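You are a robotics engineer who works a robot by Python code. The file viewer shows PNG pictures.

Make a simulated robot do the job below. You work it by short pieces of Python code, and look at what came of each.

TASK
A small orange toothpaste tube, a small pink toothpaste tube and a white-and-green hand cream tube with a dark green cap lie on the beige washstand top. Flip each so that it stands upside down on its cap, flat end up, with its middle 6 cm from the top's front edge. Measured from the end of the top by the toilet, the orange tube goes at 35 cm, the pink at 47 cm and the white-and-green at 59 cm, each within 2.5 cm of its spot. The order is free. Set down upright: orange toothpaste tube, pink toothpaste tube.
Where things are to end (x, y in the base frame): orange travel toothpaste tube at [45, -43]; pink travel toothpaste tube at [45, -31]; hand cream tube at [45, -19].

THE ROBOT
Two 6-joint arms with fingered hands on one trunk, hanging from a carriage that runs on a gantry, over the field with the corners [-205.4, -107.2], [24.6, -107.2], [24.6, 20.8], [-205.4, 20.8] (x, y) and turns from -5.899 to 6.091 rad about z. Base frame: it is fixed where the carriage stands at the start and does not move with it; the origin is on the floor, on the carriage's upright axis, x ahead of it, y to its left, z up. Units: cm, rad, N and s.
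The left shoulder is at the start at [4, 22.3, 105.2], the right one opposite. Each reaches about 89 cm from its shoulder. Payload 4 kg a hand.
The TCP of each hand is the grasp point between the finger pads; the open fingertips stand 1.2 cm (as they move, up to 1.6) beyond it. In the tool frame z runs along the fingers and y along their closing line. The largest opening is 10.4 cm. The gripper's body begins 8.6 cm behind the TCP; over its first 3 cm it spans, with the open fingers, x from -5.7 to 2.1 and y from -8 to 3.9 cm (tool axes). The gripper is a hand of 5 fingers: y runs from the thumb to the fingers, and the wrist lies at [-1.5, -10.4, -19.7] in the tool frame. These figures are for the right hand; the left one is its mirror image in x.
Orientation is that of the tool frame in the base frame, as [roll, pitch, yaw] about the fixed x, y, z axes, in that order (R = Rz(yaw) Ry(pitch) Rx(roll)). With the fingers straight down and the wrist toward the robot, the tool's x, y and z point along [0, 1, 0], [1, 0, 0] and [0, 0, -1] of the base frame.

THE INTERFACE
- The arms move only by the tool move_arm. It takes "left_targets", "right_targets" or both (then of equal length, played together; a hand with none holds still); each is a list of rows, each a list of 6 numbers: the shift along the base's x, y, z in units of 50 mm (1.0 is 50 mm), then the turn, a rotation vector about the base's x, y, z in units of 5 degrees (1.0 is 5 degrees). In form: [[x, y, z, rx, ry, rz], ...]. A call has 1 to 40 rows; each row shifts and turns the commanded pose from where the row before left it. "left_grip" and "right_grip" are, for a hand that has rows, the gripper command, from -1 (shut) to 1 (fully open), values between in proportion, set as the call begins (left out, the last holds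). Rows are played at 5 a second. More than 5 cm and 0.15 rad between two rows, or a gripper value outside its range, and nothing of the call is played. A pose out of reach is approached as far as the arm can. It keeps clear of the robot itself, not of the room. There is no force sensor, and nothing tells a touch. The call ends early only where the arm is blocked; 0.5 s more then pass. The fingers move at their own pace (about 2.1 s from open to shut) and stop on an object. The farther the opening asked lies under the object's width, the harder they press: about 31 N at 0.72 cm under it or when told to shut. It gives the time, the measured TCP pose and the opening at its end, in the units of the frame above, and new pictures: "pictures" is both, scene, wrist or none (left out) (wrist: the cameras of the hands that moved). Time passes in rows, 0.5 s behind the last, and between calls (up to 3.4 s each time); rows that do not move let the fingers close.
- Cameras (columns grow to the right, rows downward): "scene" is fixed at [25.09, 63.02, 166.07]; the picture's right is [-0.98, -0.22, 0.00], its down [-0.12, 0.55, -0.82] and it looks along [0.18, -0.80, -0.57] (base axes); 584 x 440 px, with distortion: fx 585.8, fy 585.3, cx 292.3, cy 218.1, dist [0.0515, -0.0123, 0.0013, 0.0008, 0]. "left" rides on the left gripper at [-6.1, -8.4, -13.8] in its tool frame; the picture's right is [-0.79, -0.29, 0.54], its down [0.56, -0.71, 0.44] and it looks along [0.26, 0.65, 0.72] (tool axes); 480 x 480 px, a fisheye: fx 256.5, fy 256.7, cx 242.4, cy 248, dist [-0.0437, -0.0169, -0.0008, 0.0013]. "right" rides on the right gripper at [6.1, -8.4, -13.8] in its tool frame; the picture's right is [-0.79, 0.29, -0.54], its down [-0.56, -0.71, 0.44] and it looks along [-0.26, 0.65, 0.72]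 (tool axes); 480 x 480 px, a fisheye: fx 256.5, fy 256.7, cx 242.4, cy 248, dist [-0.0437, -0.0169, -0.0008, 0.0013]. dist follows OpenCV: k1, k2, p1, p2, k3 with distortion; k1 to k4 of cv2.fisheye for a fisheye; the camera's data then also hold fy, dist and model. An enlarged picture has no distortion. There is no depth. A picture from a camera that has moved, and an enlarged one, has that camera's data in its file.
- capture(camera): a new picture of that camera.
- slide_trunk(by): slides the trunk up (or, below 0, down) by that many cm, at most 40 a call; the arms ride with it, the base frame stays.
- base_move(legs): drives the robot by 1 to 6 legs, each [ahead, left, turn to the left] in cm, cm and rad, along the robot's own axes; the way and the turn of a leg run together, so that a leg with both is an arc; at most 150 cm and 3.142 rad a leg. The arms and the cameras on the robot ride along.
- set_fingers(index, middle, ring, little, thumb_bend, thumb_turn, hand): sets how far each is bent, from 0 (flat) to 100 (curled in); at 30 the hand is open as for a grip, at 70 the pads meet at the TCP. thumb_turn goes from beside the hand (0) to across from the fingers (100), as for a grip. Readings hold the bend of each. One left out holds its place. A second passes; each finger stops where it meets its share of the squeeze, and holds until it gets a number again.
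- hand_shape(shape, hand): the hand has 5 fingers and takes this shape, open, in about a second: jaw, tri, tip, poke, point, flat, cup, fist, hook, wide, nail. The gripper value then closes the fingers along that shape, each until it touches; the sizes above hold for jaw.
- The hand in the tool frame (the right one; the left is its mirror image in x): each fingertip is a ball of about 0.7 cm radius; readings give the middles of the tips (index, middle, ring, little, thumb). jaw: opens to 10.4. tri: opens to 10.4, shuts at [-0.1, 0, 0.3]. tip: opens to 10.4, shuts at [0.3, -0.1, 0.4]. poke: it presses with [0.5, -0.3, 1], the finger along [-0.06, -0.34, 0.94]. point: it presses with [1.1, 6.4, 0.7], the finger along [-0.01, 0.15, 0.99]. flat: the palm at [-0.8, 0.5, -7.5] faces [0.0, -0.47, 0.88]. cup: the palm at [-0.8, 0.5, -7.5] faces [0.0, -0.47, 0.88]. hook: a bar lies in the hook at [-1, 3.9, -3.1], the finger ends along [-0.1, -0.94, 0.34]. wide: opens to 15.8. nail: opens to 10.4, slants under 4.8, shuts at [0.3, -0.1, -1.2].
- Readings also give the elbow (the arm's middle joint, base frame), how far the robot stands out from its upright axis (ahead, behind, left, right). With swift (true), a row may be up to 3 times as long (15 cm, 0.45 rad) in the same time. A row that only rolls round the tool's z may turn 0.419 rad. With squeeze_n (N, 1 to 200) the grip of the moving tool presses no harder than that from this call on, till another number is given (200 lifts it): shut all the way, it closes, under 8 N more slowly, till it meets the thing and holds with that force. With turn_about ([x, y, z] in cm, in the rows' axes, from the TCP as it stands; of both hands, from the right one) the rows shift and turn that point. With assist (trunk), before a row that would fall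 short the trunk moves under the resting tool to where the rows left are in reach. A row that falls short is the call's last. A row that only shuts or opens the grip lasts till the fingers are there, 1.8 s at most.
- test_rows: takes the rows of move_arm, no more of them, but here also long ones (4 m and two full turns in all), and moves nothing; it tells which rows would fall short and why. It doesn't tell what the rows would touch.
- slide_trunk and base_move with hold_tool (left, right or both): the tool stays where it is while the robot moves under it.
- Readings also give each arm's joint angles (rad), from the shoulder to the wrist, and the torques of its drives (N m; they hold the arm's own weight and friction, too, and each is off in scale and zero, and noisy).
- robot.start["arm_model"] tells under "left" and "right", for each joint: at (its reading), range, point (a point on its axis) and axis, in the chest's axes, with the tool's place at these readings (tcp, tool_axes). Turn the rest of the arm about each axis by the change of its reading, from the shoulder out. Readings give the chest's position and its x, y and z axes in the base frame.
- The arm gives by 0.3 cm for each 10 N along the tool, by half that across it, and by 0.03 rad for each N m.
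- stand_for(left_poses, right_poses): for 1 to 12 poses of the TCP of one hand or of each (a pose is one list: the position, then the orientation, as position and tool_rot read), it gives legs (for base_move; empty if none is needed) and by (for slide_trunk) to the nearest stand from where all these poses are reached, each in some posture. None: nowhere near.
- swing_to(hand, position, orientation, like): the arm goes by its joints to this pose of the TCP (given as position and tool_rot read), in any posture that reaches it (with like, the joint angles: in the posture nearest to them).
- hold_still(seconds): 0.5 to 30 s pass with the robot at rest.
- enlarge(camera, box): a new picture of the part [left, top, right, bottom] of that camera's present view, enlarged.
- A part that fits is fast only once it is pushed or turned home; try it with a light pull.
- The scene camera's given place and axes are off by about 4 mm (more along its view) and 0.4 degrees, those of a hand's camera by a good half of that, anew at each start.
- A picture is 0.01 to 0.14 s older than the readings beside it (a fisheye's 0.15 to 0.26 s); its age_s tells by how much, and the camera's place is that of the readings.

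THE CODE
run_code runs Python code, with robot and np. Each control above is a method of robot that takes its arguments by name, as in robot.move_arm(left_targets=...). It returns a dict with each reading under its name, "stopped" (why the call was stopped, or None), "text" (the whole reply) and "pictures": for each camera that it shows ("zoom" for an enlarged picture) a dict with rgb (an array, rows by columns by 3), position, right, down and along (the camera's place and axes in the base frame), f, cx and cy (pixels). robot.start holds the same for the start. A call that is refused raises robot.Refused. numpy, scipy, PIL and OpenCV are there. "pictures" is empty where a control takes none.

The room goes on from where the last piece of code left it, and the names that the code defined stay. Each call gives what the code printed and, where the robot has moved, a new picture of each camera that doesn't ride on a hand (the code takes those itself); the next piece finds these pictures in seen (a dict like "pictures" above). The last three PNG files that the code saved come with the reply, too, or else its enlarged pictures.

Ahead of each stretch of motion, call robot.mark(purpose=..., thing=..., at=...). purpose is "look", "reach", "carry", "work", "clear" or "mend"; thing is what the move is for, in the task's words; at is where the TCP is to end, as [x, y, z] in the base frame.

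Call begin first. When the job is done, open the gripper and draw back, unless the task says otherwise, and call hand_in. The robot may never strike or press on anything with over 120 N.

Request:
begin()

```text
The code runs in /workdir/runs/start0.
t: 0.0
left_position: [59.27, 42.43, 107.77]
left_tool_rot: [-3.14, 0.0, 1.571]
left_finger_gap: 10.38
left_shape: jaw
left_bend: [30.0, 30.0, 30.0, 30.0, 30.0, 98.0]
left_fingertips: [[-1.11, 5.81, 0.32], [0.95, 5.93, 0.4], [3.11, 5.91, 0.0], [5.49, 5.53, -1.8], [-0.02, -5.88, 0.24]]
left_joint angles: [1.325, 0.641, 0.0, 1.269, -2.606, 1.998, 2.944]
left_joint torques: [14.58, 1.92, -0.35, 5.73, 0.43, -0.61, 0.09]
left_elbow: [31.38, 42.98, 101.36]
right_position: [28.97, -34.43, 107.75]
right_tool_rot: [3.141, 0.0, 1.569]
right_finger_gap: 10.37
right_shape: jaw
right_bend: [30.0, 30.0, 30.0, 30.0, 30.0, 98.0]
right_fingertips: [[1.11, 5.84, 0.33], [-0.99, 5.86, 0.37], [-3.13, 5.87, -0.06], [-5.49, 5.47, -1.78], [-0.04, -5.91, 0.23]]
right_joint angles: [0.871, 1.703, 0.0, 2.19, -1.332, 1.677, -2.524]
right_joint torques: [3.97, 8.52, 0.59, -3.02, 0.2, -0.59, 0.01]
right_elbow: [2.63, -56.13, 110.42]
trunk travel left (down, up): [-38.5, 41.5]
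robot x, y, heading: [0.16, -0.49, -0.001]
stands out: [66.8, 9.4, 54.4, 63.7]
chest position: [-0.01, 0.05, 105.18]
chest axes: [[1.0, 0.0, 0.0], [0.0, 1.0, 0.0], [0.0, 0.0, 1.0]]
at 0 s; pictures: scene
```

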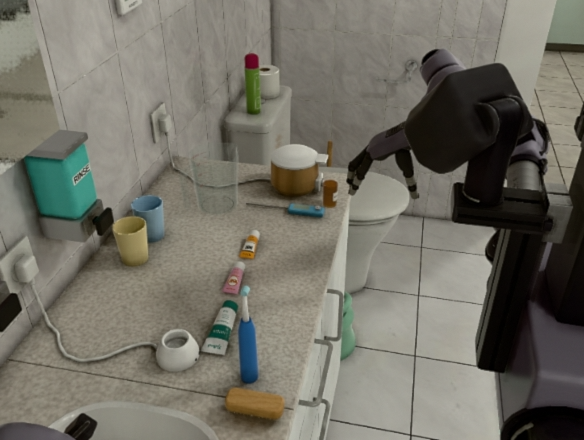

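```python
import numpy as np, cv2
from PIL import Image
print(robot.start.keys())
print(robot.start['arm_model'])
r=robot.enlarge(camera='scene',box=[180,210,300,370])
print({k:v for k,v in r['pictures']['zoom'].items() if k!='rgb'}, r['pictures']['zoom']['rgb'].shape)
Z0=r['pictures']['zoom']
Image.fromarray(Z0['rgb']).save('z0.png')
r=robot.capture(camera='right'); R0=r['pictures']['right']; Image.fromarray(R0['rgb']).save('r0.png')
print({k:v for k,v in R0.items() if k!='rgb'})
r=robot.capture(camera='left'); L0=r['pictures']['left']; Image.fromarray(L0['rgb']).save('l0.png')
print({k:v for k,v in L0.items() if k!='rgb'})
```

```text
dict_keys(['stopped', 'text', 't', 'left_position', 'left_tool_rot', 'left_finger_gap', 'left_shape', 'left_bend', 'left_fingertips', 'left_joint angles', 'left_joint torques', 'left_elbow', 'right_position', 'right_tool_rot', 'right_finger_gap', 'right_shape', 'right_bend', 'right_fingertips', 'right_joint angles', 'right_joint torques', 'right_elbow', 'trunk travel left (down, up)', 'robot x, y, heading', 'stands out', 'chest position', 'chest axes', 'pictures', 'arm_model'])
{'left': {'at': [1.32523, 0.64106, 0.0, 1.26851, -2.60508, 1.99805, 2.94472], 'range': [[-1.15192, 2.96706], [-0.40143, 2.56563], [0.0, 0.0], [0.03491, 2.51327], [-2.86234, 2.86234], [-2.00713, 2.00713], [-3.00197, 3.00197]], 'point': [[4.0, 15.24, 0.0], [4.0, 22.3, 0.0], [12.03, 28.47, -2.01], [31.49, 42.88, -3.77], [38.1, 46.37, 3.37], [48.81, 43.97, 22.34], [52.12, 43.97, 17.95]], 'axis': [[0.0, -1.0, 0.0], [0.2431, 0.0, 0.97], [0.0, 0.0, 0.0], [0.5801, -0.8015, -0.1454], [-0.4635, -0.178, -0.868], [-0.1562, 0.9807, -0.1177], [-0.6018, 0.0, 0.7987]], 'slides': [False, False, False, False, False, False, False], 'tcp': [59.25, 42.47, 2.62], 'tool_axes': [[0.0, 1.0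, 0.0], [1.0, 0.0, -0.0001], [-0.0001, 0.0, -1.0]]}, 'right': {'at': [0.87127, 1.70414, 0.0, 2.19056, -1.33186, 1.67779, -2.5241], 'range': [[-1.15192, 2.96706], [-0.40143, 2.56563], [0.0, 0.0], [0.03491, 2.51327], [-2.86234, 2.86234], [-2.00713, 2.00713], [-3.00197, 3.00197]], 'point': [[4.0, -15.23, 0.0], [4.0, -22.3, 0.0], [2.95, -32.53, 0.89], [2.45, -56.41, 5.27], [9.09, -53.16, 12.49], [18.45, -35.97, 22.34], [21.76, -35.97, 17.95]], 'axis': [[0.0, -1.0, 0.0], [-0.6439, 0.0, -0.7652], [0.0, 0.0, 0.0], [-0.7584, 0.133, 0.6381], [0.5832, 0.5757, 0.5731], [-0.4624, 0.8154, -0.3485], [0.6018, 0.0, -0.7986]], 'slides': [False, False, False, False, False, False, False], 'tcp': [28.89, -34.47, 2.62], 'tool_axes': [[0.0, 1.0, 0.0], [1.0, 0.0, 0.0], [0.0, 0.0, -1.0]]}}
{'position': array([ 25.09,  63.02, 166.07]), 'right': array([-0.9764, -0.2161,  0.    ]), 'down': array([-0.1227,  0.5543, -0.8232]), 'along': array([ 0.1779, -0.8038, -0.5677]), 'f': 1626.5, 'cx': 436.9, 'cy': 22.4, 'age_s': 0.047} (443, 584, 3)
{'position': array([ 20.55, -28.27, 121.65]), 'right': array([ 0.2902, -0.7883,  0.5426]), 'down': array([-0.7053, -0.5593, -0.4355]), 'along': array([ 0.6468, -0.2564, -0.7183]), 'f': 256.5, 'cx': 242.4, 'cy': 248.0, 'fy': 256.7, 'dist': array([-0.0437, -0.0169, -0.0008,  0.0013]), 'model': 'fisheye', 'age_s': 0.155}
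{'position': array([ 51.11,  36.39, 121.54]), 'right': array([-0.2877, -0.7888, -0.5432]), 'down': array([-0.7055,  0.5582, -0.4369]), 'along': array([ 0.6477,  0.2575, -0.717 ]), 'f': 256.5, 'cx': 242.4, 'cy': 248.0, 'fy': 256.7, 'dist': array([-0.0437, -0.0169, -0.0008,  0.0013]), 'model': 'fisheye', 'age_s': 0.187}
at 0 s; pictures: z0.png, r0.png, l0.png
```

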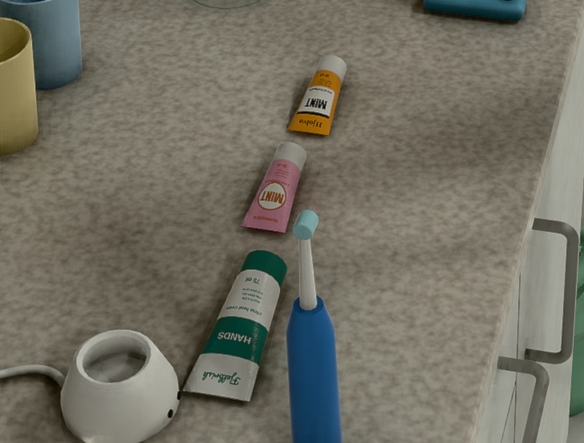

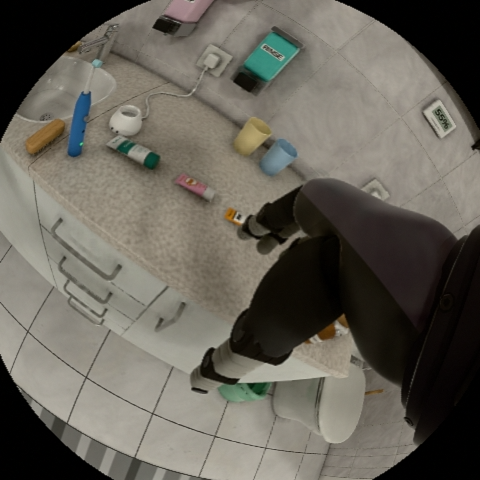

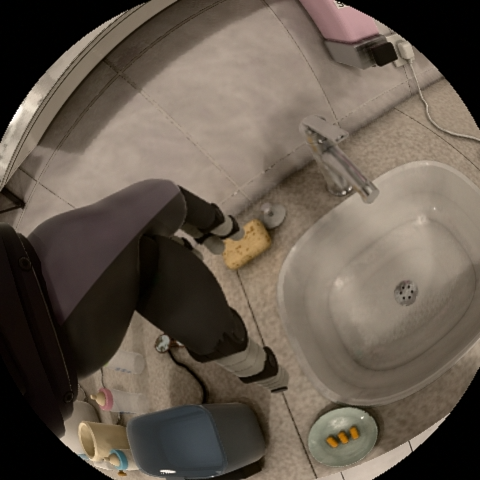

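```python
def zoom(cam,box,name=None):
    r=robot.enlarge(camera=cam,box=box); Z=r['pictures']['zoom']
    if name: Image.fromarray(Z['rgb']).save(name)
    return Z
ZR=zoom('right',[90,100,270,250],'zr.png')
print({k:v for k,v in ZR.items() if k!='rgb'}, ZR['rgb'].shape)
ZS=zoom('scene',[195,220,285,300],'zs.png')
print({k:v for k,v in ZS.items() if k!='rgb'}, ZS['rgb'].shape)
ZS2=zoom('scene',[185,280,285,395],'zs2.png')
print({k:v for k,v in ZS2.items() if k!='rgb'}, ZS2['rgb'].shape)
S0=robot.start['pictures']['scene']
print({k:v for k,v in S0.items() if k!='rgb'})
```

```text
{'position': array([ 20.55, -28.27, 121.65]), 'right': array([ 0.2902, -0.7883,  0.5426]), 'down': array([-0.7053, -0.5593, -0.4355]), 'along': array([ 0.6468, -0.2564, -0.7183]), 'f': 497.1, 'cx': 417.7, 'cy': 440.2, 'age_s': 0.155} (480, 480, 3)
{'position': array([ 25.09,  63.02, 166.07]), 'right': array([-0.9764, -0.2161,  0.    ]), 'down': array([-0.1227,  0.5543, -0.8232]), 'along': array([ 0.1779, -0.8038, -0.5677]), 'f': 3241.7, 'cx': 581.1, 'cy': -10.3, 'age_s': 0.047} (443, 584, 3)
{'position': array([ 25.09,  63.02, 166.07]), 'right': array([-0.9764, -0.2161,  0.    ]), 'down': array([-0.1227,  0.5543, -0.8232]), 'along': array([ 0.1779, -0.8038, -0.5677]), 'f': 2270.5, 'cx': 513.6, 'cy': -239.6, 'age_s': 0.047} (443, 584, 3)
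{'position': array([ 25.09,  63.02, 166.07]), 'right': array([-0.9764, -0.2161,  0.    ]), 'down': array([-0.1227,  0.5543, -0.8232]), 'along': array([ 0.1779, -0.8038, -0.5677]), 'f': 585.8, 'cx': 292.3, 'cy': 218.1, 'fy': 585.3, 'dist': array([ 0.0515, -0.0123,  0.0013,  0.0008,  0.    ]), 'model': 'radial', 'age_s': 0.047}
at 0 s; pictures: zr.png, zs.png, zs2.png
```

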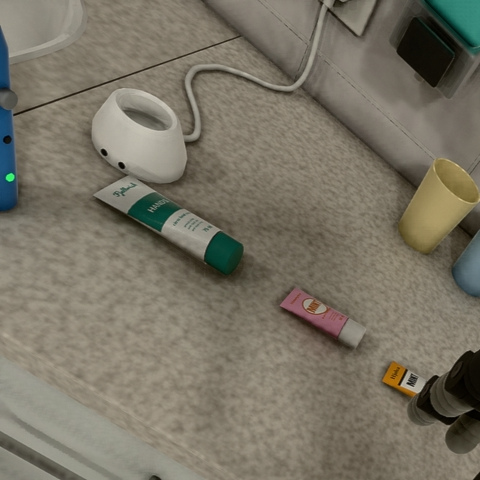

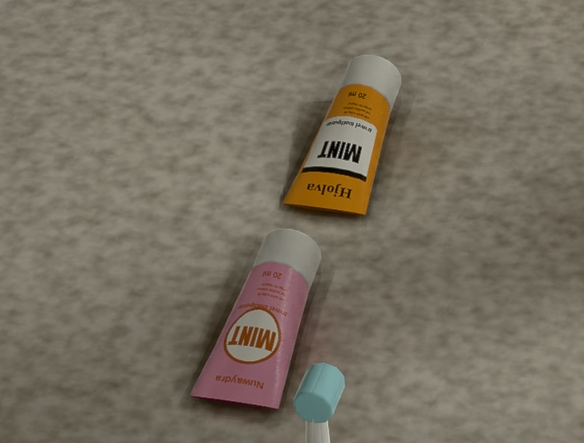

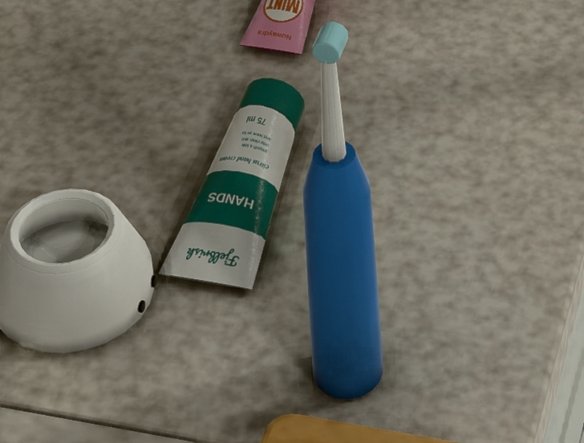

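```python
def ray(P,u,v):
    x=(u-P['cx'])/P['f']; y=(v-P['cy'])/P.get('fy',P['f'])
    m=P.get('model')
    if m=='fisheye':
        K=np.array([[P['f'],0,P['cx']],[0,P['fy'],P['cy']],[0,0,1]])
        x,y=cv2.fisheye.undistortPoints(np.array([[[u,v]]],float),K,np.array(P['dist'],float))[0,0]
    elif m=='radial':
        K=np.array([[P['f'],0,P['cx']],[0,P['fy'],P['cy']],[0,0,1]])
        x,y=cv2.undistortPoints(np.array([[[u,v]]],float),K,np.array(P['dist'],float))[0,0]
    d=x*np.array(P['right'])+y*np.array(P['down'])+np.array(P['along'])
    return np.array(P['position'],float),d/np.linalg.norm(d)
def tri(*obs):
    A=np.zeros((3,3));b=np.zeros(3);rs=[ray(*o) for o in obs]
    for o,d in rs:
        M=np.eye(3)-np.outer(d,d);A+=M;b+=M@o
    p=np.linalg.solve(A,b)
    return p.round(2),[round(float(np.linalg.norm(np.cross(p-o,d))),2) for o,d in rs]
def onz(P,u,v,z):
    o,d=ray(P,u,v); return (o+d*(z-o[2])/d[2]).round(2)
def proj(P,X):
    X=np.atleast_2d(np.array(X,float))-np.array(P['position'])
    c=np.stack([X@P['right'],X@P['down'],X@P['along']],1)
    m=P.get('model')
    K=np.array([[P['f'],0,P['cx']],[0,P.get('fy',P['f']),P['cy']],[0,0,1]])
    if m=='fisheye':
        return cv2.fisheye.projectPoints(c[None],np.zeros(3),np.zeros(3),K,np.array(P['dist'],float))[0][0]
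    return cv2.projectPoints(c,np.zeros(3),np.zeros(3),K,np.array(P['dist'],float) if m=='radial' else None)[0][:,0]
print('pink crimp +x',tri((ZS,192,396),(ZR,295,288)))
print('pink crimp -x',tri((ZS,279,408),(ZR,280,306)))
print('orange crimp +x',tri((ZS,283,203),(ZR,393,361)))
print('orange crimp -x',tri((ZS,366,214),(ZR,383,380)))
print('green crimp +x',tri((ZS2,160,274),(ZR,129,176)))
print('green crimp -x',tri((ZS2,252,289),(ZR,94,195)))
print('pink MINT',tri((ZS,253,337),(ZR,314,306)))
print('orange MINT',tri((ZS,339,151),(ZR,413,381)))
```

```text
pink crimp +x (array([ 59.24, -22.61,  85.65]), [0.67, 0.67])
pink crimp -x (array([ 55.92, -22.67,  85.64]), [0.69, 0.69])
orange crimp +x (array([ 59.37, -34.73,  85.51]), [0.74, 0.74])
orange crimp -x (array([ 55.96, -34.7 ,  85.62]), [0.81, 0.81])
green crimp +x (array([57.8 , -6.05, 85.88]), [0.58, 0.58])
green crimp -x (array([53.34, -6.06, 85.92]), [0.63, 0.63])
pink MINT (array([ 57.61, -25.16,  86.72]), [0.69, 0.69])
orange MINT (array([ 57.74, -37.4 ,  86.42]), [0.74, 0.74])
at 0 s; pictures: none, as the robot has not moved
```

```python
from scipy.spatial.transform import Rotation as Ro
ZA=zoom('scene',[180,130,370,270],'za.png')
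ZB=zoom('scene',[400,30,584,240],'zb.png')
ZC=zoom('right',[20,40,140,170],'zc.png')
print('brush base',onz(ZS2,348,375,85))
for u,v in [(349,195),(335,260),(300,400)]: print(onz(S0,u,v,85))
```

```text
brush base [47.23 -2.41 85.  ]
[ 38.47 -65.21  85.  ]
[ 37.77 -37.89  85.  ]
[37.65  0.36 85.  ]
at 0 s; pictures: za.png, zb.png, zc.png
```

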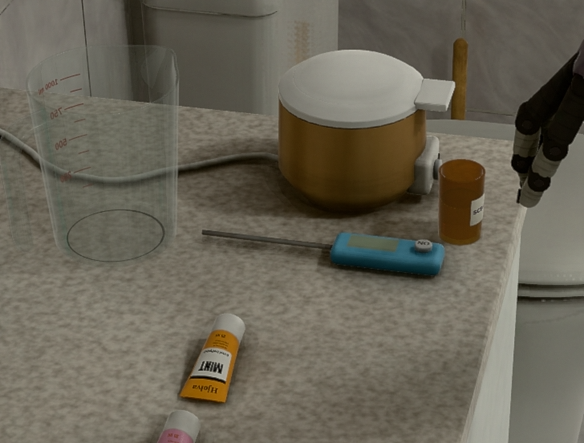

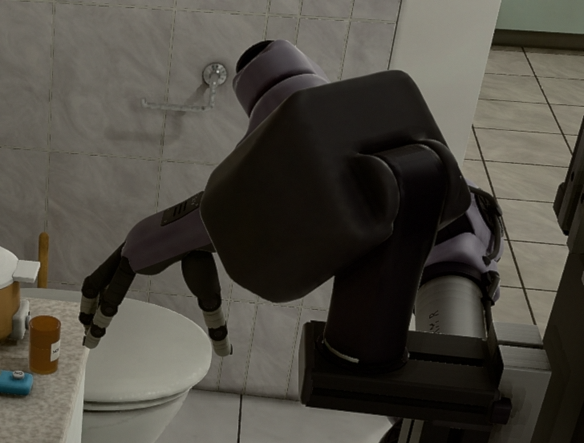

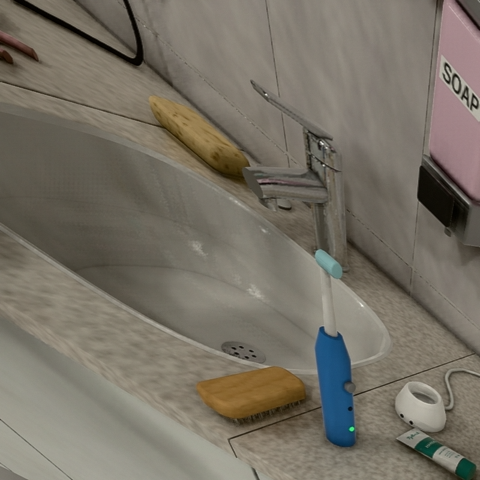

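```python
st=robot.start
def Rof(rpy): return Ro.from_euler('xyz',rpy).as_matrix()
ZB=zoom('scene',[330,30,584,230])
p=np.array(st['right_position']);R=Rof(st['right_tool_rot'])
pts=[p]+[p+R@np.array(t) for t in st['right_fingertips']]+[p+R@np.array([6.1,-8.4,-13.8]),p+R@np.array([-1.5,-10.4,-19.7])]+[np.array(q)+np.array(st['chest position']) for q in st['arm_model']['right']['point']]
im=cv2.resize(ZB['rgb'],None,fx=2,fy=2,interpolation=cv2.INTER_CUBIC)
im=(255*(im/255.)**0.55).astype(np.uint8)
for i,q in enumerate(proj(ZB,pts)):
    c=tuple(int(round(a*2+.5)) for a in q); cv2.circle(im,c,3,(255,0,0),-1); cv2.putText(im,str(i),(c[0]+4,c[1]),0,0.5,(255,255,0),1)
Image.fromarray(im).save('a.png')
print('brush top',tri((ZS2,331,42),(ZC,329,264)),'neck',tri((ZS2,334,153),(ZC,330,332)))
```

```text
brush top (array([ 47.55,  -2.88, 105.08]), [0.54, 0.54]) neck (array([47.56, -2.38, 99.3 ]), [0.5, 0.5])
at 0 s; pictures: a.png
```

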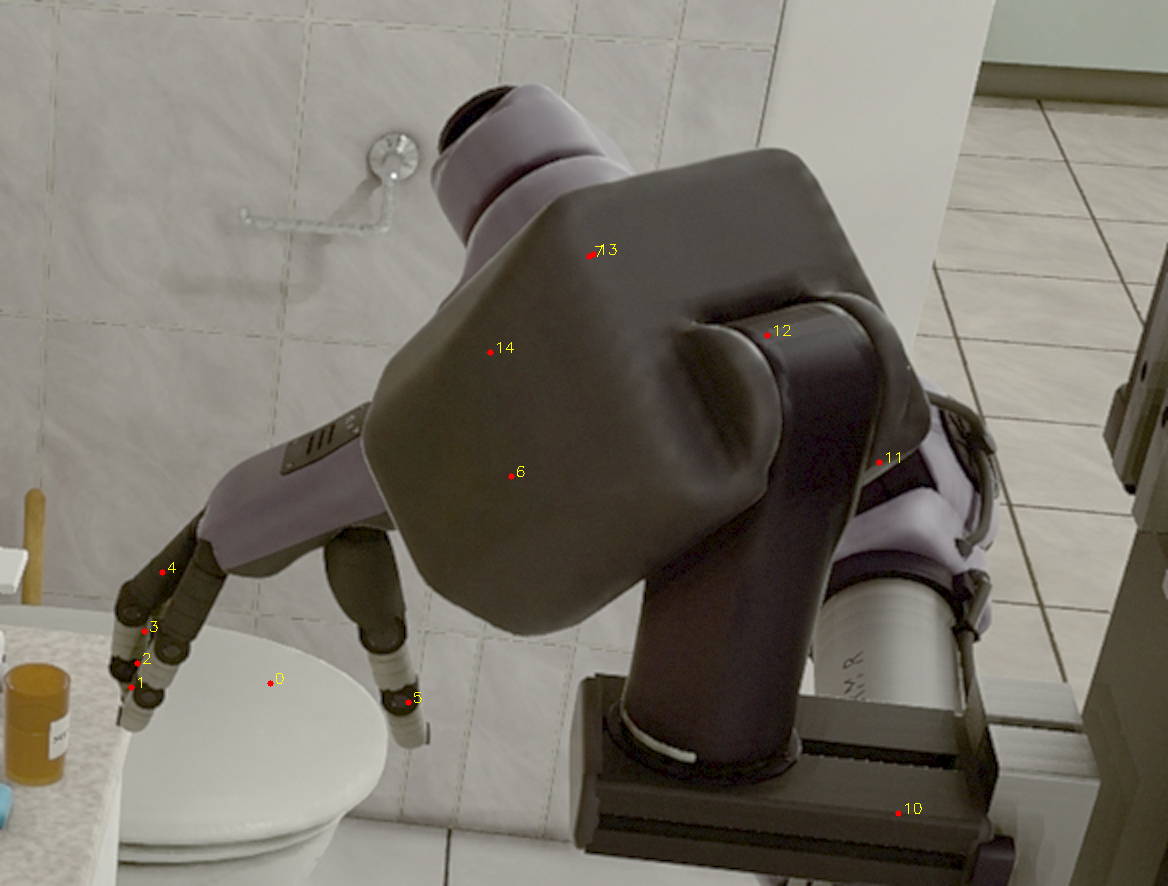

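```python
ZF=zoom('scene',[335,150,432,215])
im=cv2.resize(ZF['rgb'],None,fx=2,fy=2,interpolation=cv2.INTER_CUBIC)
im=(255*(im/255.)**0.6).astype(np.uint8)
for i,q in enumerate(proj(ZF,pts[:6])):
    c=tuple(int(round(a*2+.5)) for a in q); cv2.circle(im,c,3,(255,0,0),-1); cv2.putText(im,str(i),(c[0]+4,c[1]),0,0.5,(255,255,0),1)
Image.fromarray(im).save('a.png')
print(ZF['f'])
ZG=zoom('right',[170,190,330,410])
im=cv2.resize(ZG['rgb'],None,fx=2,fy=2,interpolation=cv2.INTER_CUBIC)
im=(255*(im/255.)**0.6).astype(np.uint8)
for i,q in enumerate(proj(ZG,pts[:6])):
    c=tuple(int(round(a*2+.5)) for a in q); cv2.circle(im,c,3,(255,0,0),-1); cv2.putText(im,str(i),(c[0]+4,c[1]),0,0.5,(255,255,0),1)
Image.fromarray(im).save('b.png')
```

```text
3542.6
at 0 s; pictures: a.png, b.png
```

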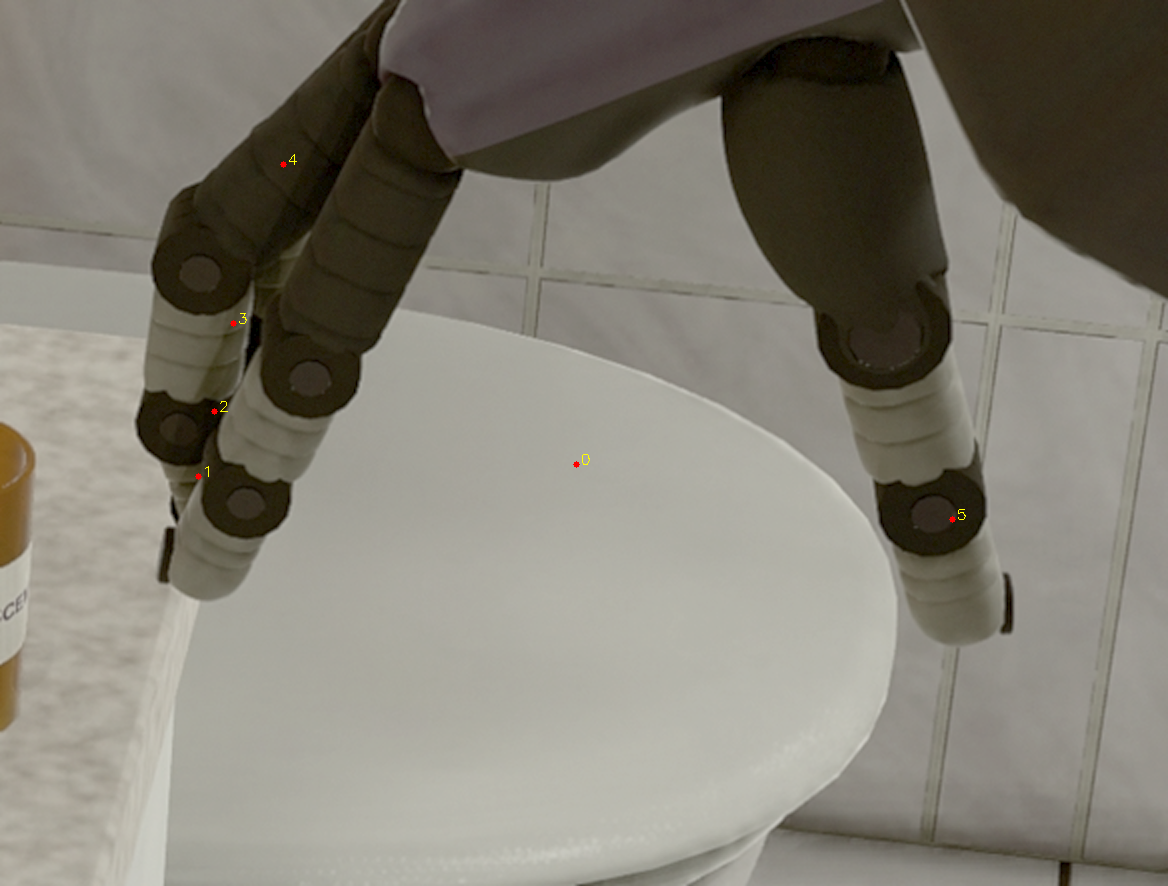

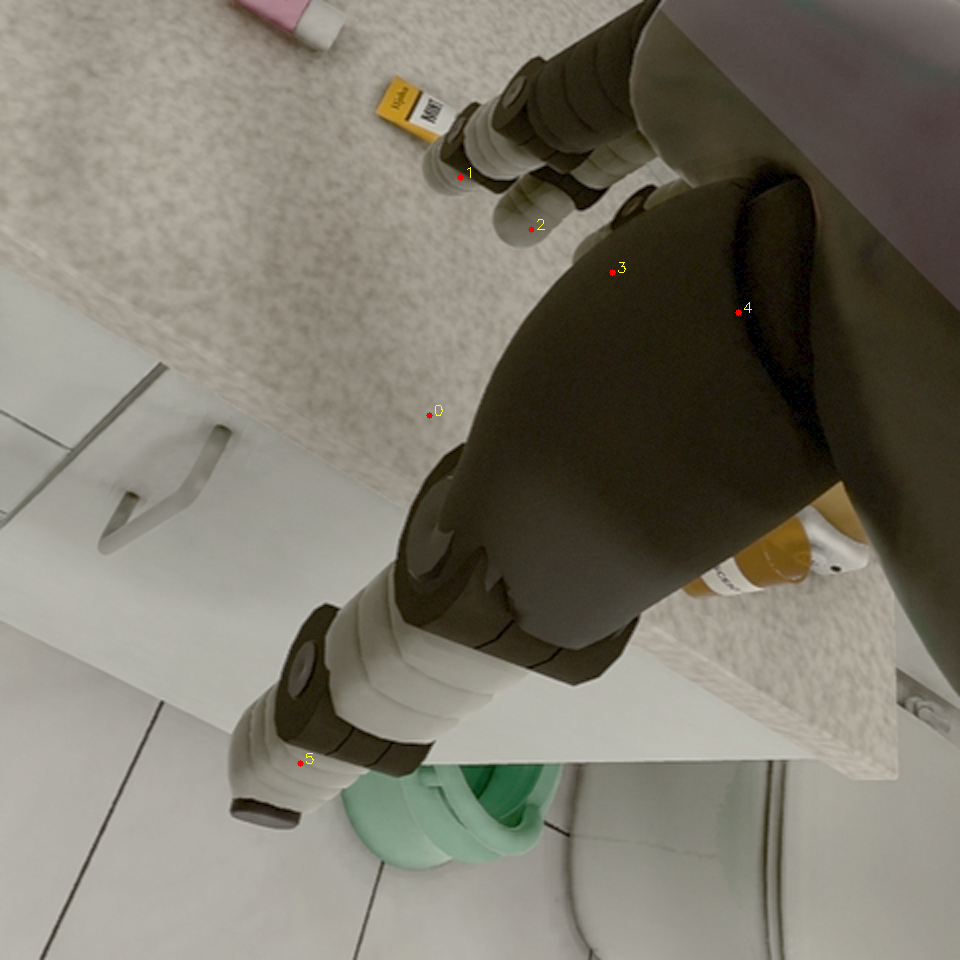

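```python
def fixS(P,dp=0.0116,dy=0.0006):
    Q=dict(P); M=np.stack([P['right'],P['down'],P['along']],1)
    M2=M@Ro.from_rotvec([dp,-dy,0]).as_matrix()
    Q['right'],Q['down'],Q['along']=M2.T
    return Q
print(proj(fixS(ZF),pts[:6])*2)
zs,zs2=fixS(ZS),fixS(ZS2)
print('pink crimp +x',tri((zs,192,396),(ZR,295,288)))
print('pink crimp -x',tri((zs,279,408),(ZR,280,306)))
print('orange crimp +x',tri((zs,283,203),(ZR,393,361)))
print('orange crimp -x',tri((zs,366,214),(ZR,383,380)))
print('green crimp +x',tri((zs2,160,274),(ZR,129,176)))
print('green crimp -x',tri((zs2,252,289),(ZR,94,195)))
print('pink MINT',tri((zs,253,337),(ZR,314,306)))
print('orange MINT',tri((zs,339,151),(ZR,413,381)))
print('brush top',tri((zs2,331,42),(ZC,329,264)),'neck',tri((zs2,334,153),(ZC,330,332)))
for z in (84,85,86): print(z,'corner',onz(ZG,898/2,778/2,z), onz(ZG,650/2,620/2,z),onz(ZG,5,120,z))
ims=[]
for b in ([100,128,168,176],[168,168,222,208],[215,198,255,232]):
    ims.append(zoom('right',b))
ZRg,ZRp,ZRo=ims
Image.fromarray(np.hstack([cv2.resize(i['rgb'],None,fx=1,fy=1) for i in ims])).save('a.png')
ZSo=zoom('scene',[225,222,275,266]);ZSp=zoom('scene',[208,255,258,299]);ZSg=zoom('scene',[190,295,260,360])
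Image.fromarray(np.hstack([i['rgb'] for i in (ZSg,ZSp,ZSo)])).save('b.png')
```

```text
[[578.7826268  546.29233295]
 [201.33869177 557.70249753]
 [217.71902958 493.44546317]
 [236.25207975 405.08753326]
 [285.62789689 246.79430095]
 [955.51216355 600.32542528]]
pink crimp +x (array([ 58.98, -22.92,  86.64]), [0.07, 0.07])
pink crimp -x (array([ 55.66, -22.98,  86.67]), [0.1, 0.1])
orange crimp +x (array([ 59.09, -34.88,  86.6 ]), [0.06, 0.06])
orange crimp -x (array([ 55.67, -34.83,  86.76]), [0.15, 0.15])
green crimp +x (array([57.6 , -6.55, 86.71]), [0.09, 0.09])
green crimp -x (array([53.14, -6.59, 86.77]), [0.16, 0.16])
pink MINT (array([ 57.35, -25.44,  87.72]), [0.08, 0.08])
orange MINT (array([ 57.47, -37.51,  87.54]), [0.05, 0.05])
brush top (array([ 47.45,  -3.41, 105.6 ]), [0.1, 0.1]) neck (array([47.44, -2.94, 99.91]), [0.07, 0.07])
84 corner [ 39.84 -80.33  84.  ] [ 40.14 -60.77  84.  ] [ 39.63 -24.34  84.  ]
85 corner [ 39.32 -78.95  85.  ] [ 39.62 -59.91  85.  ] [ 39.12 -24.45  85.  ]
86 corner [ 38.81 -77.57  86.  ] [ 39.1  -59.05  86.  ] [ 38.61 -24.55  86.  ]
at 0 s; pictures: a.png, b.png
```

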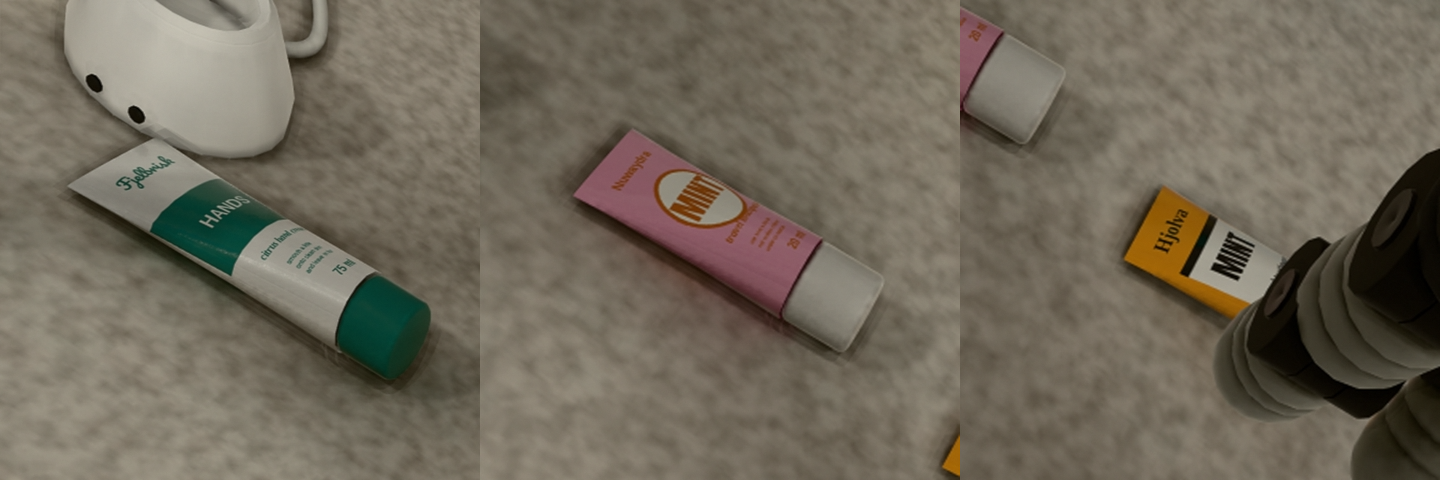

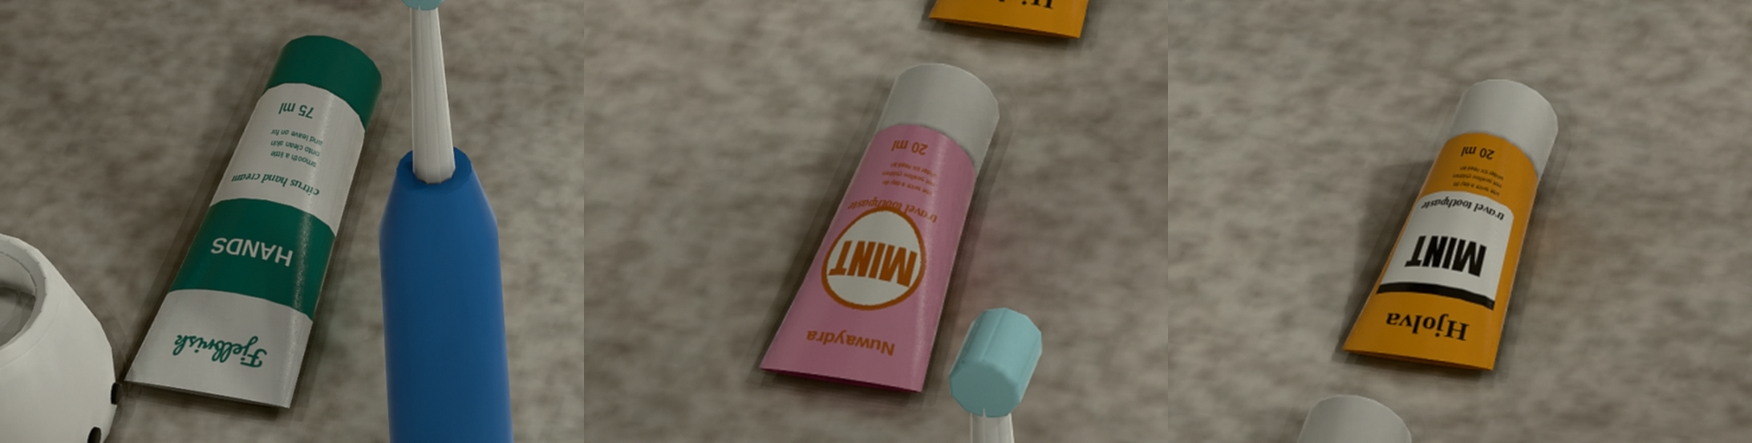

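```python
def big(Z,box,s,name=None,g=0.7,pts=None,grid=20):
    x0,y0,x1,y1=box
    im=cv2.resize(Z['rgb'][y0:y1,x0:x1],None,fx=s,fy=s,interpolation=cv2.INTER_CUBIC)
    im=np.ascontiguousarray((255*(im/255.)**g).astype(np.uint8))
    if grid:
        for x in range((x0//grid+1)*grid,x1,grid):
            X=int((x-x0+.5)*s); cv2.line(im,(X,0),(X,8),(255,255,0),1); cv2.putText(im,str(x),(X-12,20),0,0.35,(255,255,0),1)
        for y in range((y0//grid+1)*grid,y1,grid):
            Y=int((y-y0+.5)*s); cv2.line(im,(0,Y),(8,Y),(255,255,0),1); cv2.putText(im,str(y),(10,Y+4),0,0.35,(255,255,0),1)
    if pts is not None:
        for q in pts: cv2.circle(im,(int((q[0]-x0+.5)*s),int((q[1]-y0+.5)*s)),1,(255,0,0),-1)
    if name: Image.fromarray(im).save(name)
    return im
from scipy.optimize import least_squares
def frame(yaw,tilt,roll=0):
    # columns: w (width dir), n (thickness dir), a (axis from cap end to crimp)
    M=Ro.from_euler('z',yaw).as_matrix()@Ro.from_euler('x',-tilt).as_matrix()@Ro.from_euler('y',roll).as_matrix()
    return M[:,0],M[:,2],M[:,1]
def circ(c,w,n,r,N=120):
    t=np.linspace(0,2*np.pi,N); return c+r*(np.outer(np.cos(t),w)+np.outer(np.sin(t),n))
def dpoly(P,q):
    A=P[:-1];B=P[1:];d=B-A;t=np.clip(((q-A)*d).sum(1)/((d*d).sum(1)+1e-12),0,1)
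    return np.linalg.norm(A+d*t[:,None]-q,axis=1).min()
def tubepts(x):
    c=x[:3];w,n,a=frame(x[3],x[4]);rc,lc,r,L,W=x[5:10]
    return dict(end=circ(c,w,n,rc),sh=circ(c+a*lc,w,n,r),cp=c+a*L+w*W/2+n*0.06,cm=c+a*L-w*W/2+n*0.06)
def fit(x0,obs):
    def res(x):
        T=tubepts(x);o=[]
        for Z,k,qs in obs:
            sc=np.linalg.norm(x[:3]-Z['position'])/Z['f']
            P=proj(Z,T[k])
            for q in qs:
                q=np.array(q,float)
                if k in('cp','cm'): o+=list((P[0]-q)*sc)
                else: o.append(dpoly(P,q)*sc)
        return np.array(o)
    s=least_squares(res,x0); print(s.x.round(3),'tilt deg',np.degrees(s.x[4]).round(1),'rms',np.sqrt(np.mean(s.fun**2)).round(3)); return s.x
sp,sg,so=fixS(ZSp),fixS(ZSg),fixS(ZSo)
Image.fromarray(np.hstack([big(ZRp,[280,220,420,370],4),big(ZSp,[280,45,430,195],4)])).save('a.png')
Image.fromarray(np.hstack([big(ZRg,[310,250,460,400],4),big(ZSg,[245,15,395,165],4)])).save('b.png')
big(ZSo,[260,55,410,205],4,'c.png');
```

```text
at 0 s; pictures: a.png, b.png, c.png
```

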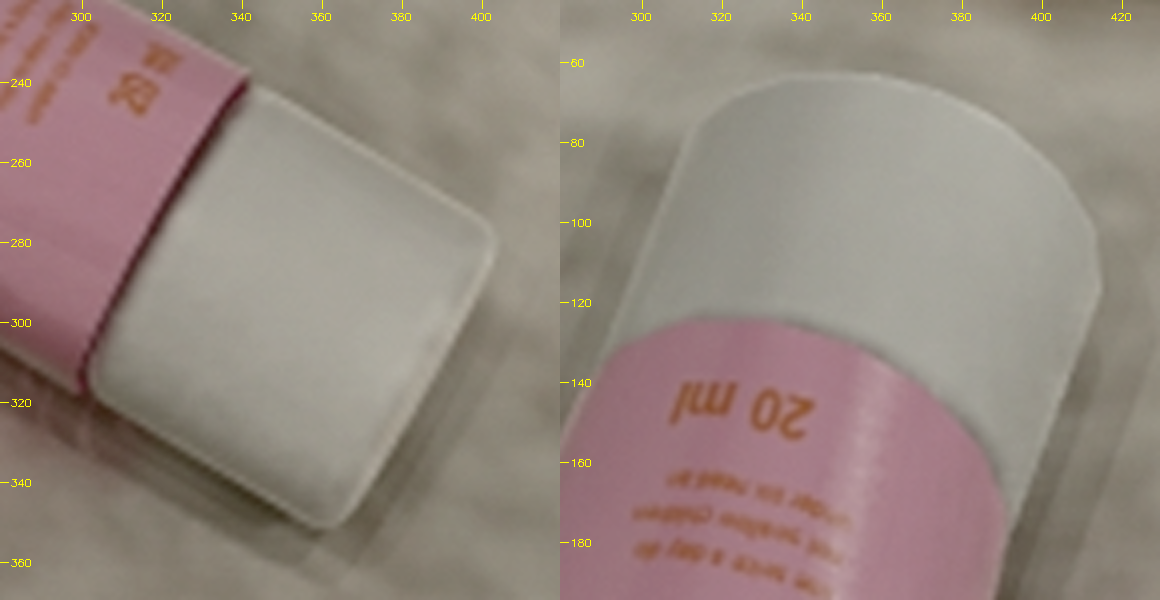

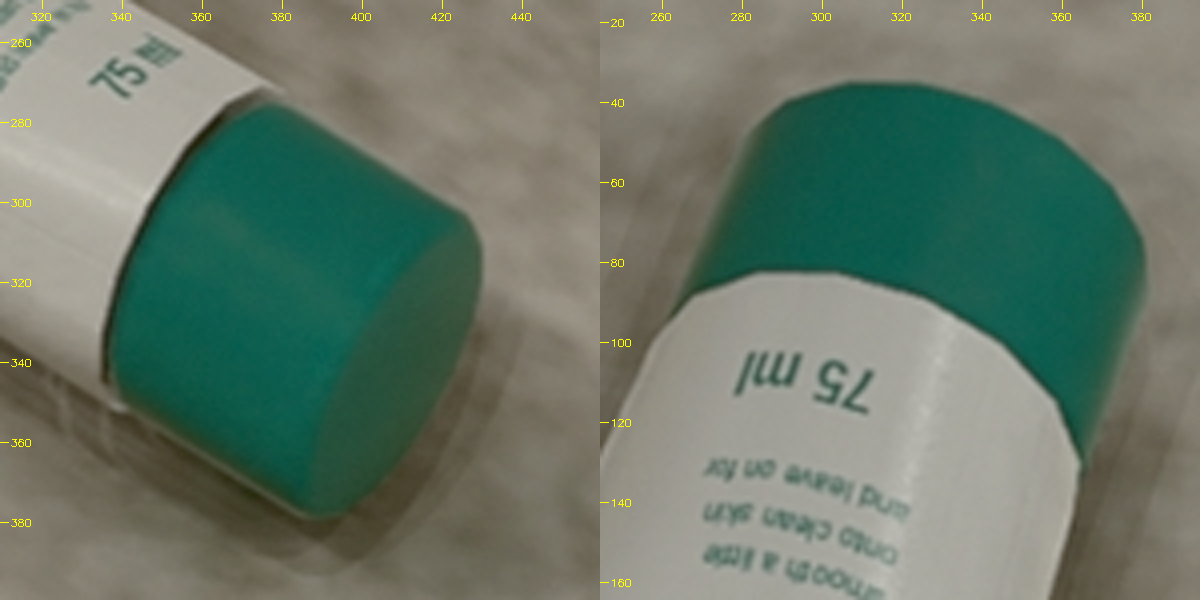

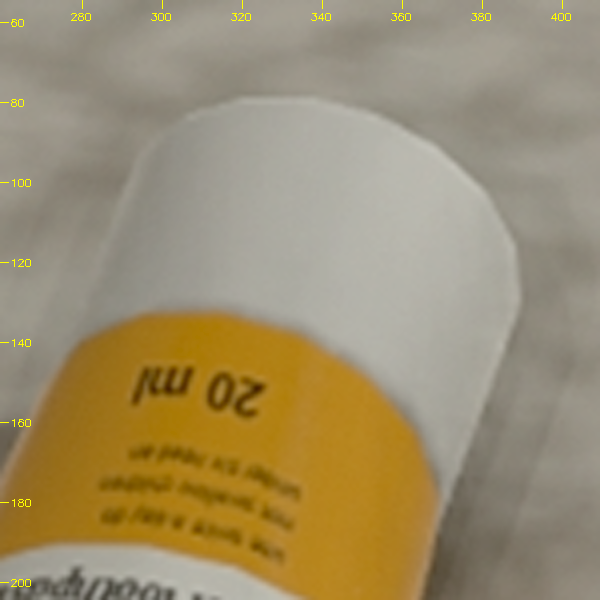

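```python
def ub(qs,x0,y0,s=4,off=0): return [((u-off)/s+x0-.5,v/s+y0-.5) for u,v in qs]
obsP=[(ZRp,'end',ub([(497,240),(470,320),(420,410),(345,520)],280,220)),(ZRp,'sh',ub([(246,74),(165,195),(105,315),(78,388)],280,220)),
(ZRp,'cp',[(152,128)]),(ZRp,'cm',[(94,196)]),
(sp,'end',ub([(698,122),(760,83),(850,72),(950,97),(1040,162),(1092,230),(1102,288)],280,45,off=560)),(sp,'sh',ub([(612,348),(700,316),(800,324),(900,370),(980,450),(1005,510)],280,45,off=560)),
(sp,'cp',[(176,369)]),(sp,'cm',[(339,391)])]
xp=fit(np.array([57.3,-31,87.2,0,0.05,1.05,1.9,1.1,8.2,3.3]),obsP)
obsG=[(ZRg,'end',ub([(465,215),(483,270),(465,350),(420,440),(360,500),(315,517),(308,470),(335,370),(385,285)],310,250)),(ZRg,'sh',ub([(265,88),(200,130),(145,210),(110,300),(103,380)],310,250)),
(ZRg,'cp',[(158,137)]),(ZRg,'cm',[(68,186)]),
(sg,'end',ub([(750,130),(790,98),(850,82),(920,83),(990,101),(1060,138),(1112,183),(1145,245)],245,15,off=600)),(sg,'sh',ub([(655,342),(693,296),(760,271),(840,272),(925,297),(1003,343),(1057,400),(1082,465)],245,15,off=600)),
(sg,'cp',[(127,382)]),(sg,'cm',[(291,407)])]
xg=fit(np.array([55.3,-19.5,87.6,0,0.08,1.45,2.0,1.5,13,4.5]),obsG)
obsO=[(ZRo,'cp',[(203,185)]),(ZRo,'cm',[(165,260)]),
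(so,'end',ub([(145,152),(190,113),(240,97),(315,97),(380,113),(440,148),(485,188),(515,245),(521,295)],260,55)),(so,'sh',ub([(78,343),(140,314),(215,311),(300,333),(370,375),(420,430),(440,490)],260,55)),
(so,'cp',[(175,349)]),(so,'cm',[(326,369)])]
def fit_pr(x0,obs,prior):
    def res(x):
        T=tubepts(x);o=[]
        for Z,k,qs in obs:
            sc=np.linalg.norm(x[:3]-Z['position'])/Z['f']
            P=proj(Z,T[k])
            for q in qs:
                q=np.array(q,float)
                if k in('cp','cm'): o+=list((P[0]-q)*sc)
                else: o.append(dpoly(P,q)*sc)
        for i,v,w in prior: o.append((x[i]-v)*w)
        return np.array(o)
    s=least_squares(res,x0); print(s.x.round(3),'tilt deg',np.degrees(s.x[4]).round(1),'rms',np.sqrt(np.mean(s.fun**2)).round(3)); return s.x
xo=fit_pr(xp+np.array([0,-12,0,0,0,0,0,0,0,0]),obsO,[(4,xp[4],10)])
```

```text
[ 5.7482e+01 -3.0792e+01  8.7616e+01  1.4000e-02  1.2600e-01  1.2060e+00
  2.0060e+00  1.3270e+00  7.9350e+00  3.4300e+00] tilt deg 7.2 rms 0.062
[ 5.5423e+01 -1.7840e+01  8.8230e+01  4.0000e-03  1.3400e-01  1.4620e+00
  1.9400e+00  1.5750e+00  1.1361e+01  4.5520e+00] tilt deg 7.7 rms 0.084
[ 5.7441e+01 -4.2741e+01  8.7617e+01  1.0000e-02  1.2600e-01  1.1700e+00
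  1.8760e+00  1.1900e+00  7.9720e+00  3.4210e+00] tilt deg 7.2 rms 0.035
at 0 s; pictures: none, as the robot has not moved
```

```python
AM=robot.start['arm_model']
J=[0,1,3,4,5,6]
def fk(h,q,full=False):
    m=AM[h];R=np.eye(3);t=np.zeros(3);P=[]
    for i in range(7):
        p=np.array(m['point'][i]);P.append(R@p+t)
        if i==2: continue
        a=np.array(m['axis'][i]);a=a/np.linalg.norm(a)
        Ri=Ro.from_rotvec(a*(q[i]-m['at'][i])).as_matrix()
        t=t+R@(p-Ri@p);R=R@Ri
    T=R@np.array(m['tool_axes']).T;p=R@np.array(m['tcp'])+t
    return (p,T,P) if full else (p,T)
def ik(h,p,T,q0,chest,lim=True):
    rg=np.array(AM[h]['range'])[J]
    def res(x):
        q=np.zeros(7);q[J]=x;pp,TT=fk(h,q)
        return np.r_[pp+chest-p,20*Ro.from_matrix(TT@T.T).as_rotvec()]
    x0=np.array(q0)[J]
    if lim: s=least_squares(res,np.clip(x0,rg[:,0]+1e-3,rg[:,1]-1e-3),bounds=(rg[:,0],rg[:,1]),max_nfev=60)
    else: s=least_squares(res,x0,method='lm')
    q=np.zeros(7);q[J]=s.x
    return q,np.linalg.norm(s.fun)
def iks(h,p,T,chest,n=16):
    rg=np.array(AM[h]['range']);rs=np.random.RandomState(0);out=[]
    for k in range(n):
        q,e=ik(h,p,T,rg[:,0]+rs.rand(7)*(rg[:,1]-rg[:,0]),chest)
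        if e<0.05 and not any(np.abs(q-o).max()<0.05 for o in out): out.append(q)
    return out
def Rx(d): return Ro.from_euler('x',d,degrees=True).as_matrix()
def Ry(d): return Ro.from_euler('y',d,degrees=True).as_matrix()
def Rz(d): return Ro.from_euler('z',d,degrees=True).as_matrix()
D=np.array([[0,1,0],[1,0,0],[0,0,-1.]]).T
def Tpick(th): return Rx(-th)@D
def Tplace(th,phi,al=7.3): return Rz(phi-90)@Rx(90+al)@Tpick(th)
np.set_printoptions(suppress=True,precision=2,linewidth=160)
for h,ch,pk,pl,th,phis in [('right',[0,0,125],[57.4,-39.5,88],[45,-43,89.5],40,(0,30,60,90)),('right',[0,0,105],[57.4,-39.5,88],[45,-43,89.5],40,(0,30,60,90)),
    ('left',[0,-35,125],[55.4,-14,88],[45,-19,90],10,(-20,0,30)),('left',[-10,-35,115],[55.4,-14,88],[45,-19,90],10,(-20,0,30))]:
    ch=np.array(ch,float);print(h,ch)
    print(' pick',iks(h,np.array(pk),Tpick(th),ch))
    for ph in phis: print(' place',ph,iks(h,np.array(pl),Tplace(th,ph),ch))
```

```text
right [  0.   0. 125.]
 pick [array([ 0.33,  0.01,  0.  ,  1.58, -0.57, -1.2 , -0.23])]
 place 0 [array([-0.3 ,  0.28,  0.  ,  2.03, -0.66, -1.02,  2.28])]
 place 30 [array([-0.57,  0.83,  0.  ,  1.98, -0.43, -0.52,  2.52])]
 place 60 [array([-0.62,  1.14,  0.  ,  1.84,  0.32,  0.05,  1.85]), array([-0.58,  1.46,  0.  ,  1.69, -2.73, -0.2 , -1.05]), array([-0.58,  1.09,  0.  ,  1.73, -0.2 ,  0.15,  2.34]), array([-0.83,  1.62,  0.  ,  1.98,  1.87,  0.38,  0.68])]
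 place 90 [array([-0.12,  1.13,  0.  ,  1.52,  2.25, -0.9 , -0.19])]
right [  0.   0. 105.]
 pick [array([ 0.67,  0.01,  0.  ,  1.79, -0.53, -1.67, -0.52])]
 place 0 [array([ 0.05,  1.44,  0.  ,  2.45, -2.75,  1.66, -0.47]), array([ 0.05,  0.47,  0.  ,  2.46, -0.34, -1.69,  1.93])]
 place 30 []
 place 60 []
 place 90 []
left [  0. -35. 125.]
 pick [array([ 0.31,  0.31,  0.  ,  1.75, -2.7 ,  1.4 , -3.  ]), array([ 0.31, -0.09,  0.  ,  1.86,  0.05, -1.51,  0.07])]
 place -20 [array([-0.24,  0.31,  0.  ,  1.71, -1.24,  0.95, -0.08]), array([-0.28,  0.44,  0.  ,  2.12,  1.73, -0.8 , -2.77])]
 place 0 [array([-0.38,  0.13,  0.  ,  1.85, -1.38,  0.61, -0.08]), array([-0.41,  0.09,  0.  ,  2.26,  1.21, -0.66, -2.6 ])]
 place 30 [array([-0.47, -0.37,  0.  ,  1.89, -1.42,  0.27, -0.49])]
left [-10. -35. 115.]
 pick [array([ 0.7 , -0.07,  0.  ,  1.55,  0.07, -1.6 ,  0.11])]
 place -20 [array([ 0.11,  0.33,  0.  ,  1.67, -1.41,  0.99,  0.3 ]), array([ 0.07,  0.37,  0.  ,  2.09,  1.49, -0.95, -2.37])]
 place 0 [array([-0.01,  0.24,  0.  ,  1.87, -1.77,  0.65,  0.55]), array([-0.04,  0.01,  0.  ,  2.24,  0.88, -0.9 , -2.21])]
 place 30 []
at 0 s; pictures: none, as the robot has not moved
```

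```python
import time
from scipy.spatial.transform import Slerp
AMn={h:dict(P=np.array(AM[h]['point']),A=np.array([np.array(a)/(np.linalg.norm(a) or 1) for a in AM[h]['axis']]),at=np.array(AM[h]['at']),rg=np.array(AM[h]['range']),tcp=np.array(AM[h]['tcp']),T=np.array(AM[h]['tool_axes']).T) for h in AM}
for h in AMn:
    AMn[h]['K']=[np.array([[0,-a[2],a[1]],[a[2],0,-a[0]],[-a[1],a[0],0]]) for a in AMn[h]['A']]
    AMn[h]['K2']=[k@k for k in AMn[h]['K']]
    u,_,v=np.linalg.svd(AMn[h]['T']);AMn[h]['T']=u@v
I3=np.eye(3)
def fkj(h,q):
    m=AMn[h];R=I3;t=np.zeros(3);P=[];A=[]
    for i in J:
        p=m['P'][i];P.append(R@p+t);A.append(R@m['A'][i]);d=q[i]-m['at'][i]
        Ri=I3+np.sin(d)*m['K'][i]+(1-np.cos(d))*m['K2'][i]
        t=t+R@(p-Ri@p);R=R@Ri
    p=R@m['tcp']+t;P=np.array(P);A=np.array(A)
    return p,R@m['T'],np.vstack([np.cross(A,p-P).T,20*A.T]),P
def rv(M):
    v=np.array([M[2,1]-M[1,2],M[0,2]-M[2,0],M[1,0]-M[0,1]])/2;s=np.linalg.norm(v);c=(np.trace(M)-1)/2
    return v if s<1e-9 else v/s*np.arctan2(s,c)
def step(h,q,p,T):
    q=q.copy()
    for k in range(8):
        pp,TT,Jm,P=fkj(h,q);e=np.r_[p-pp,20*rv(T@TT.T)]
        if np.linalg.norm(e)<0.02: break
        q[J]+=np.linalg.solve(Jm.T@Jm+0.05*np.eye(6),Jm.T@e)
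    return q,np.linalg.norm(e),np.linalg.svd(Jm,compute_uv=False)[-1]
def interp(way,ds=4,da=0.13):
    out=[]
    for (p0,T0),(p1,T1) in zip(way[:-1],way[1:]):
        p0=np.array(p0,float);p1=np.array(p1,float);w=Ro.from_matrix(T1@T0.T).as_rotvec()
        n=max(1,int(np.ceil(max(np.linalg.norm(p1-p0)/ds,np.linalg.norm(w)/da))))
        for k in range(1,n+1): out.append((p0+(p1-p0)*k/n,Ro.from_rotvec(w*k/n).as_matrix()@T0))
    return out
def track(h,q,path,chest,yaw=0,verbose=False):
    rg=AMn[h]['rg'][J];mg=9;sm=99;Q=[];C=Rz(yaw)
    for p,T in path:
        q2,e,s=step(h,q,C.T@(p-chest),C.T@T)
        m=min((q2[J]-rg[:,0]).min(),(rg[:,1]-q2[J]).min())
        if verbose: print(p,q2[J],round(m,2),round(s,1),round(e,2),'elbow',(C@fkj(h,q2)[3][2]+chest).round(0))
        if e>0.3 or np.abs(q2-q).max()>0.7: return -1,0,Q
        q=q2;Q.append(q);mg=min(mg,m);sm=min(sm,s)
        if mg<-0.3 and not verbose: return mg,sm,Q
    return mg,sm,Q
def startpose(h,chest,yaw=0): 
    p,T,_,_=fkj(h,AMn[h]['at']);return (Rz(yaw)@p+chest,Rz(yaw)@T)
t0=time.time();res=[]
for cx in(-10,0,10):
  for cy in(-40,-20,0,15):
    for cz in(105,120,135):
      ch=np.array([cx,cy,cz],float)
      for ph in(0,30,60,90):
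        th=40
        way=[startpose('right',ch),([55,-38,98],Tpick(th)),([57.4,-39.5,88],Tpick(th)),([57.4,-39.5,94],Tpick(th)),([45,-43,94],Tplace(th,ph)),([45,-43,89.5],Tplace(th,ph))]
        mg,sm,Q=track('right',AMn['right']['at'],interp(way),ch)
        if mg>-0.3: res.append((round(mg,2),round(sm,1),cx,cy,cz,ph,Q[-1][J]))
for r in sorted(res,key=lambda r:-r[0])[:25]: print(r)
print(time.time()-t0)
```

```text
(np.float64(-0.09), np.float64(2.9), -10, 15, 105, 0, array([-0.46,  2.12,  1.83, -2.6 ,  0.86,  0.03]))
(np.float64(-0.16), np.float64(1.3), -10, 15, 120, 0, array([-1.11,  2.44,  1.69, -2.89,  0.94,  0.82]))
1.818134069442749
at 0 s; pictures: none, as the robot has not moved
```

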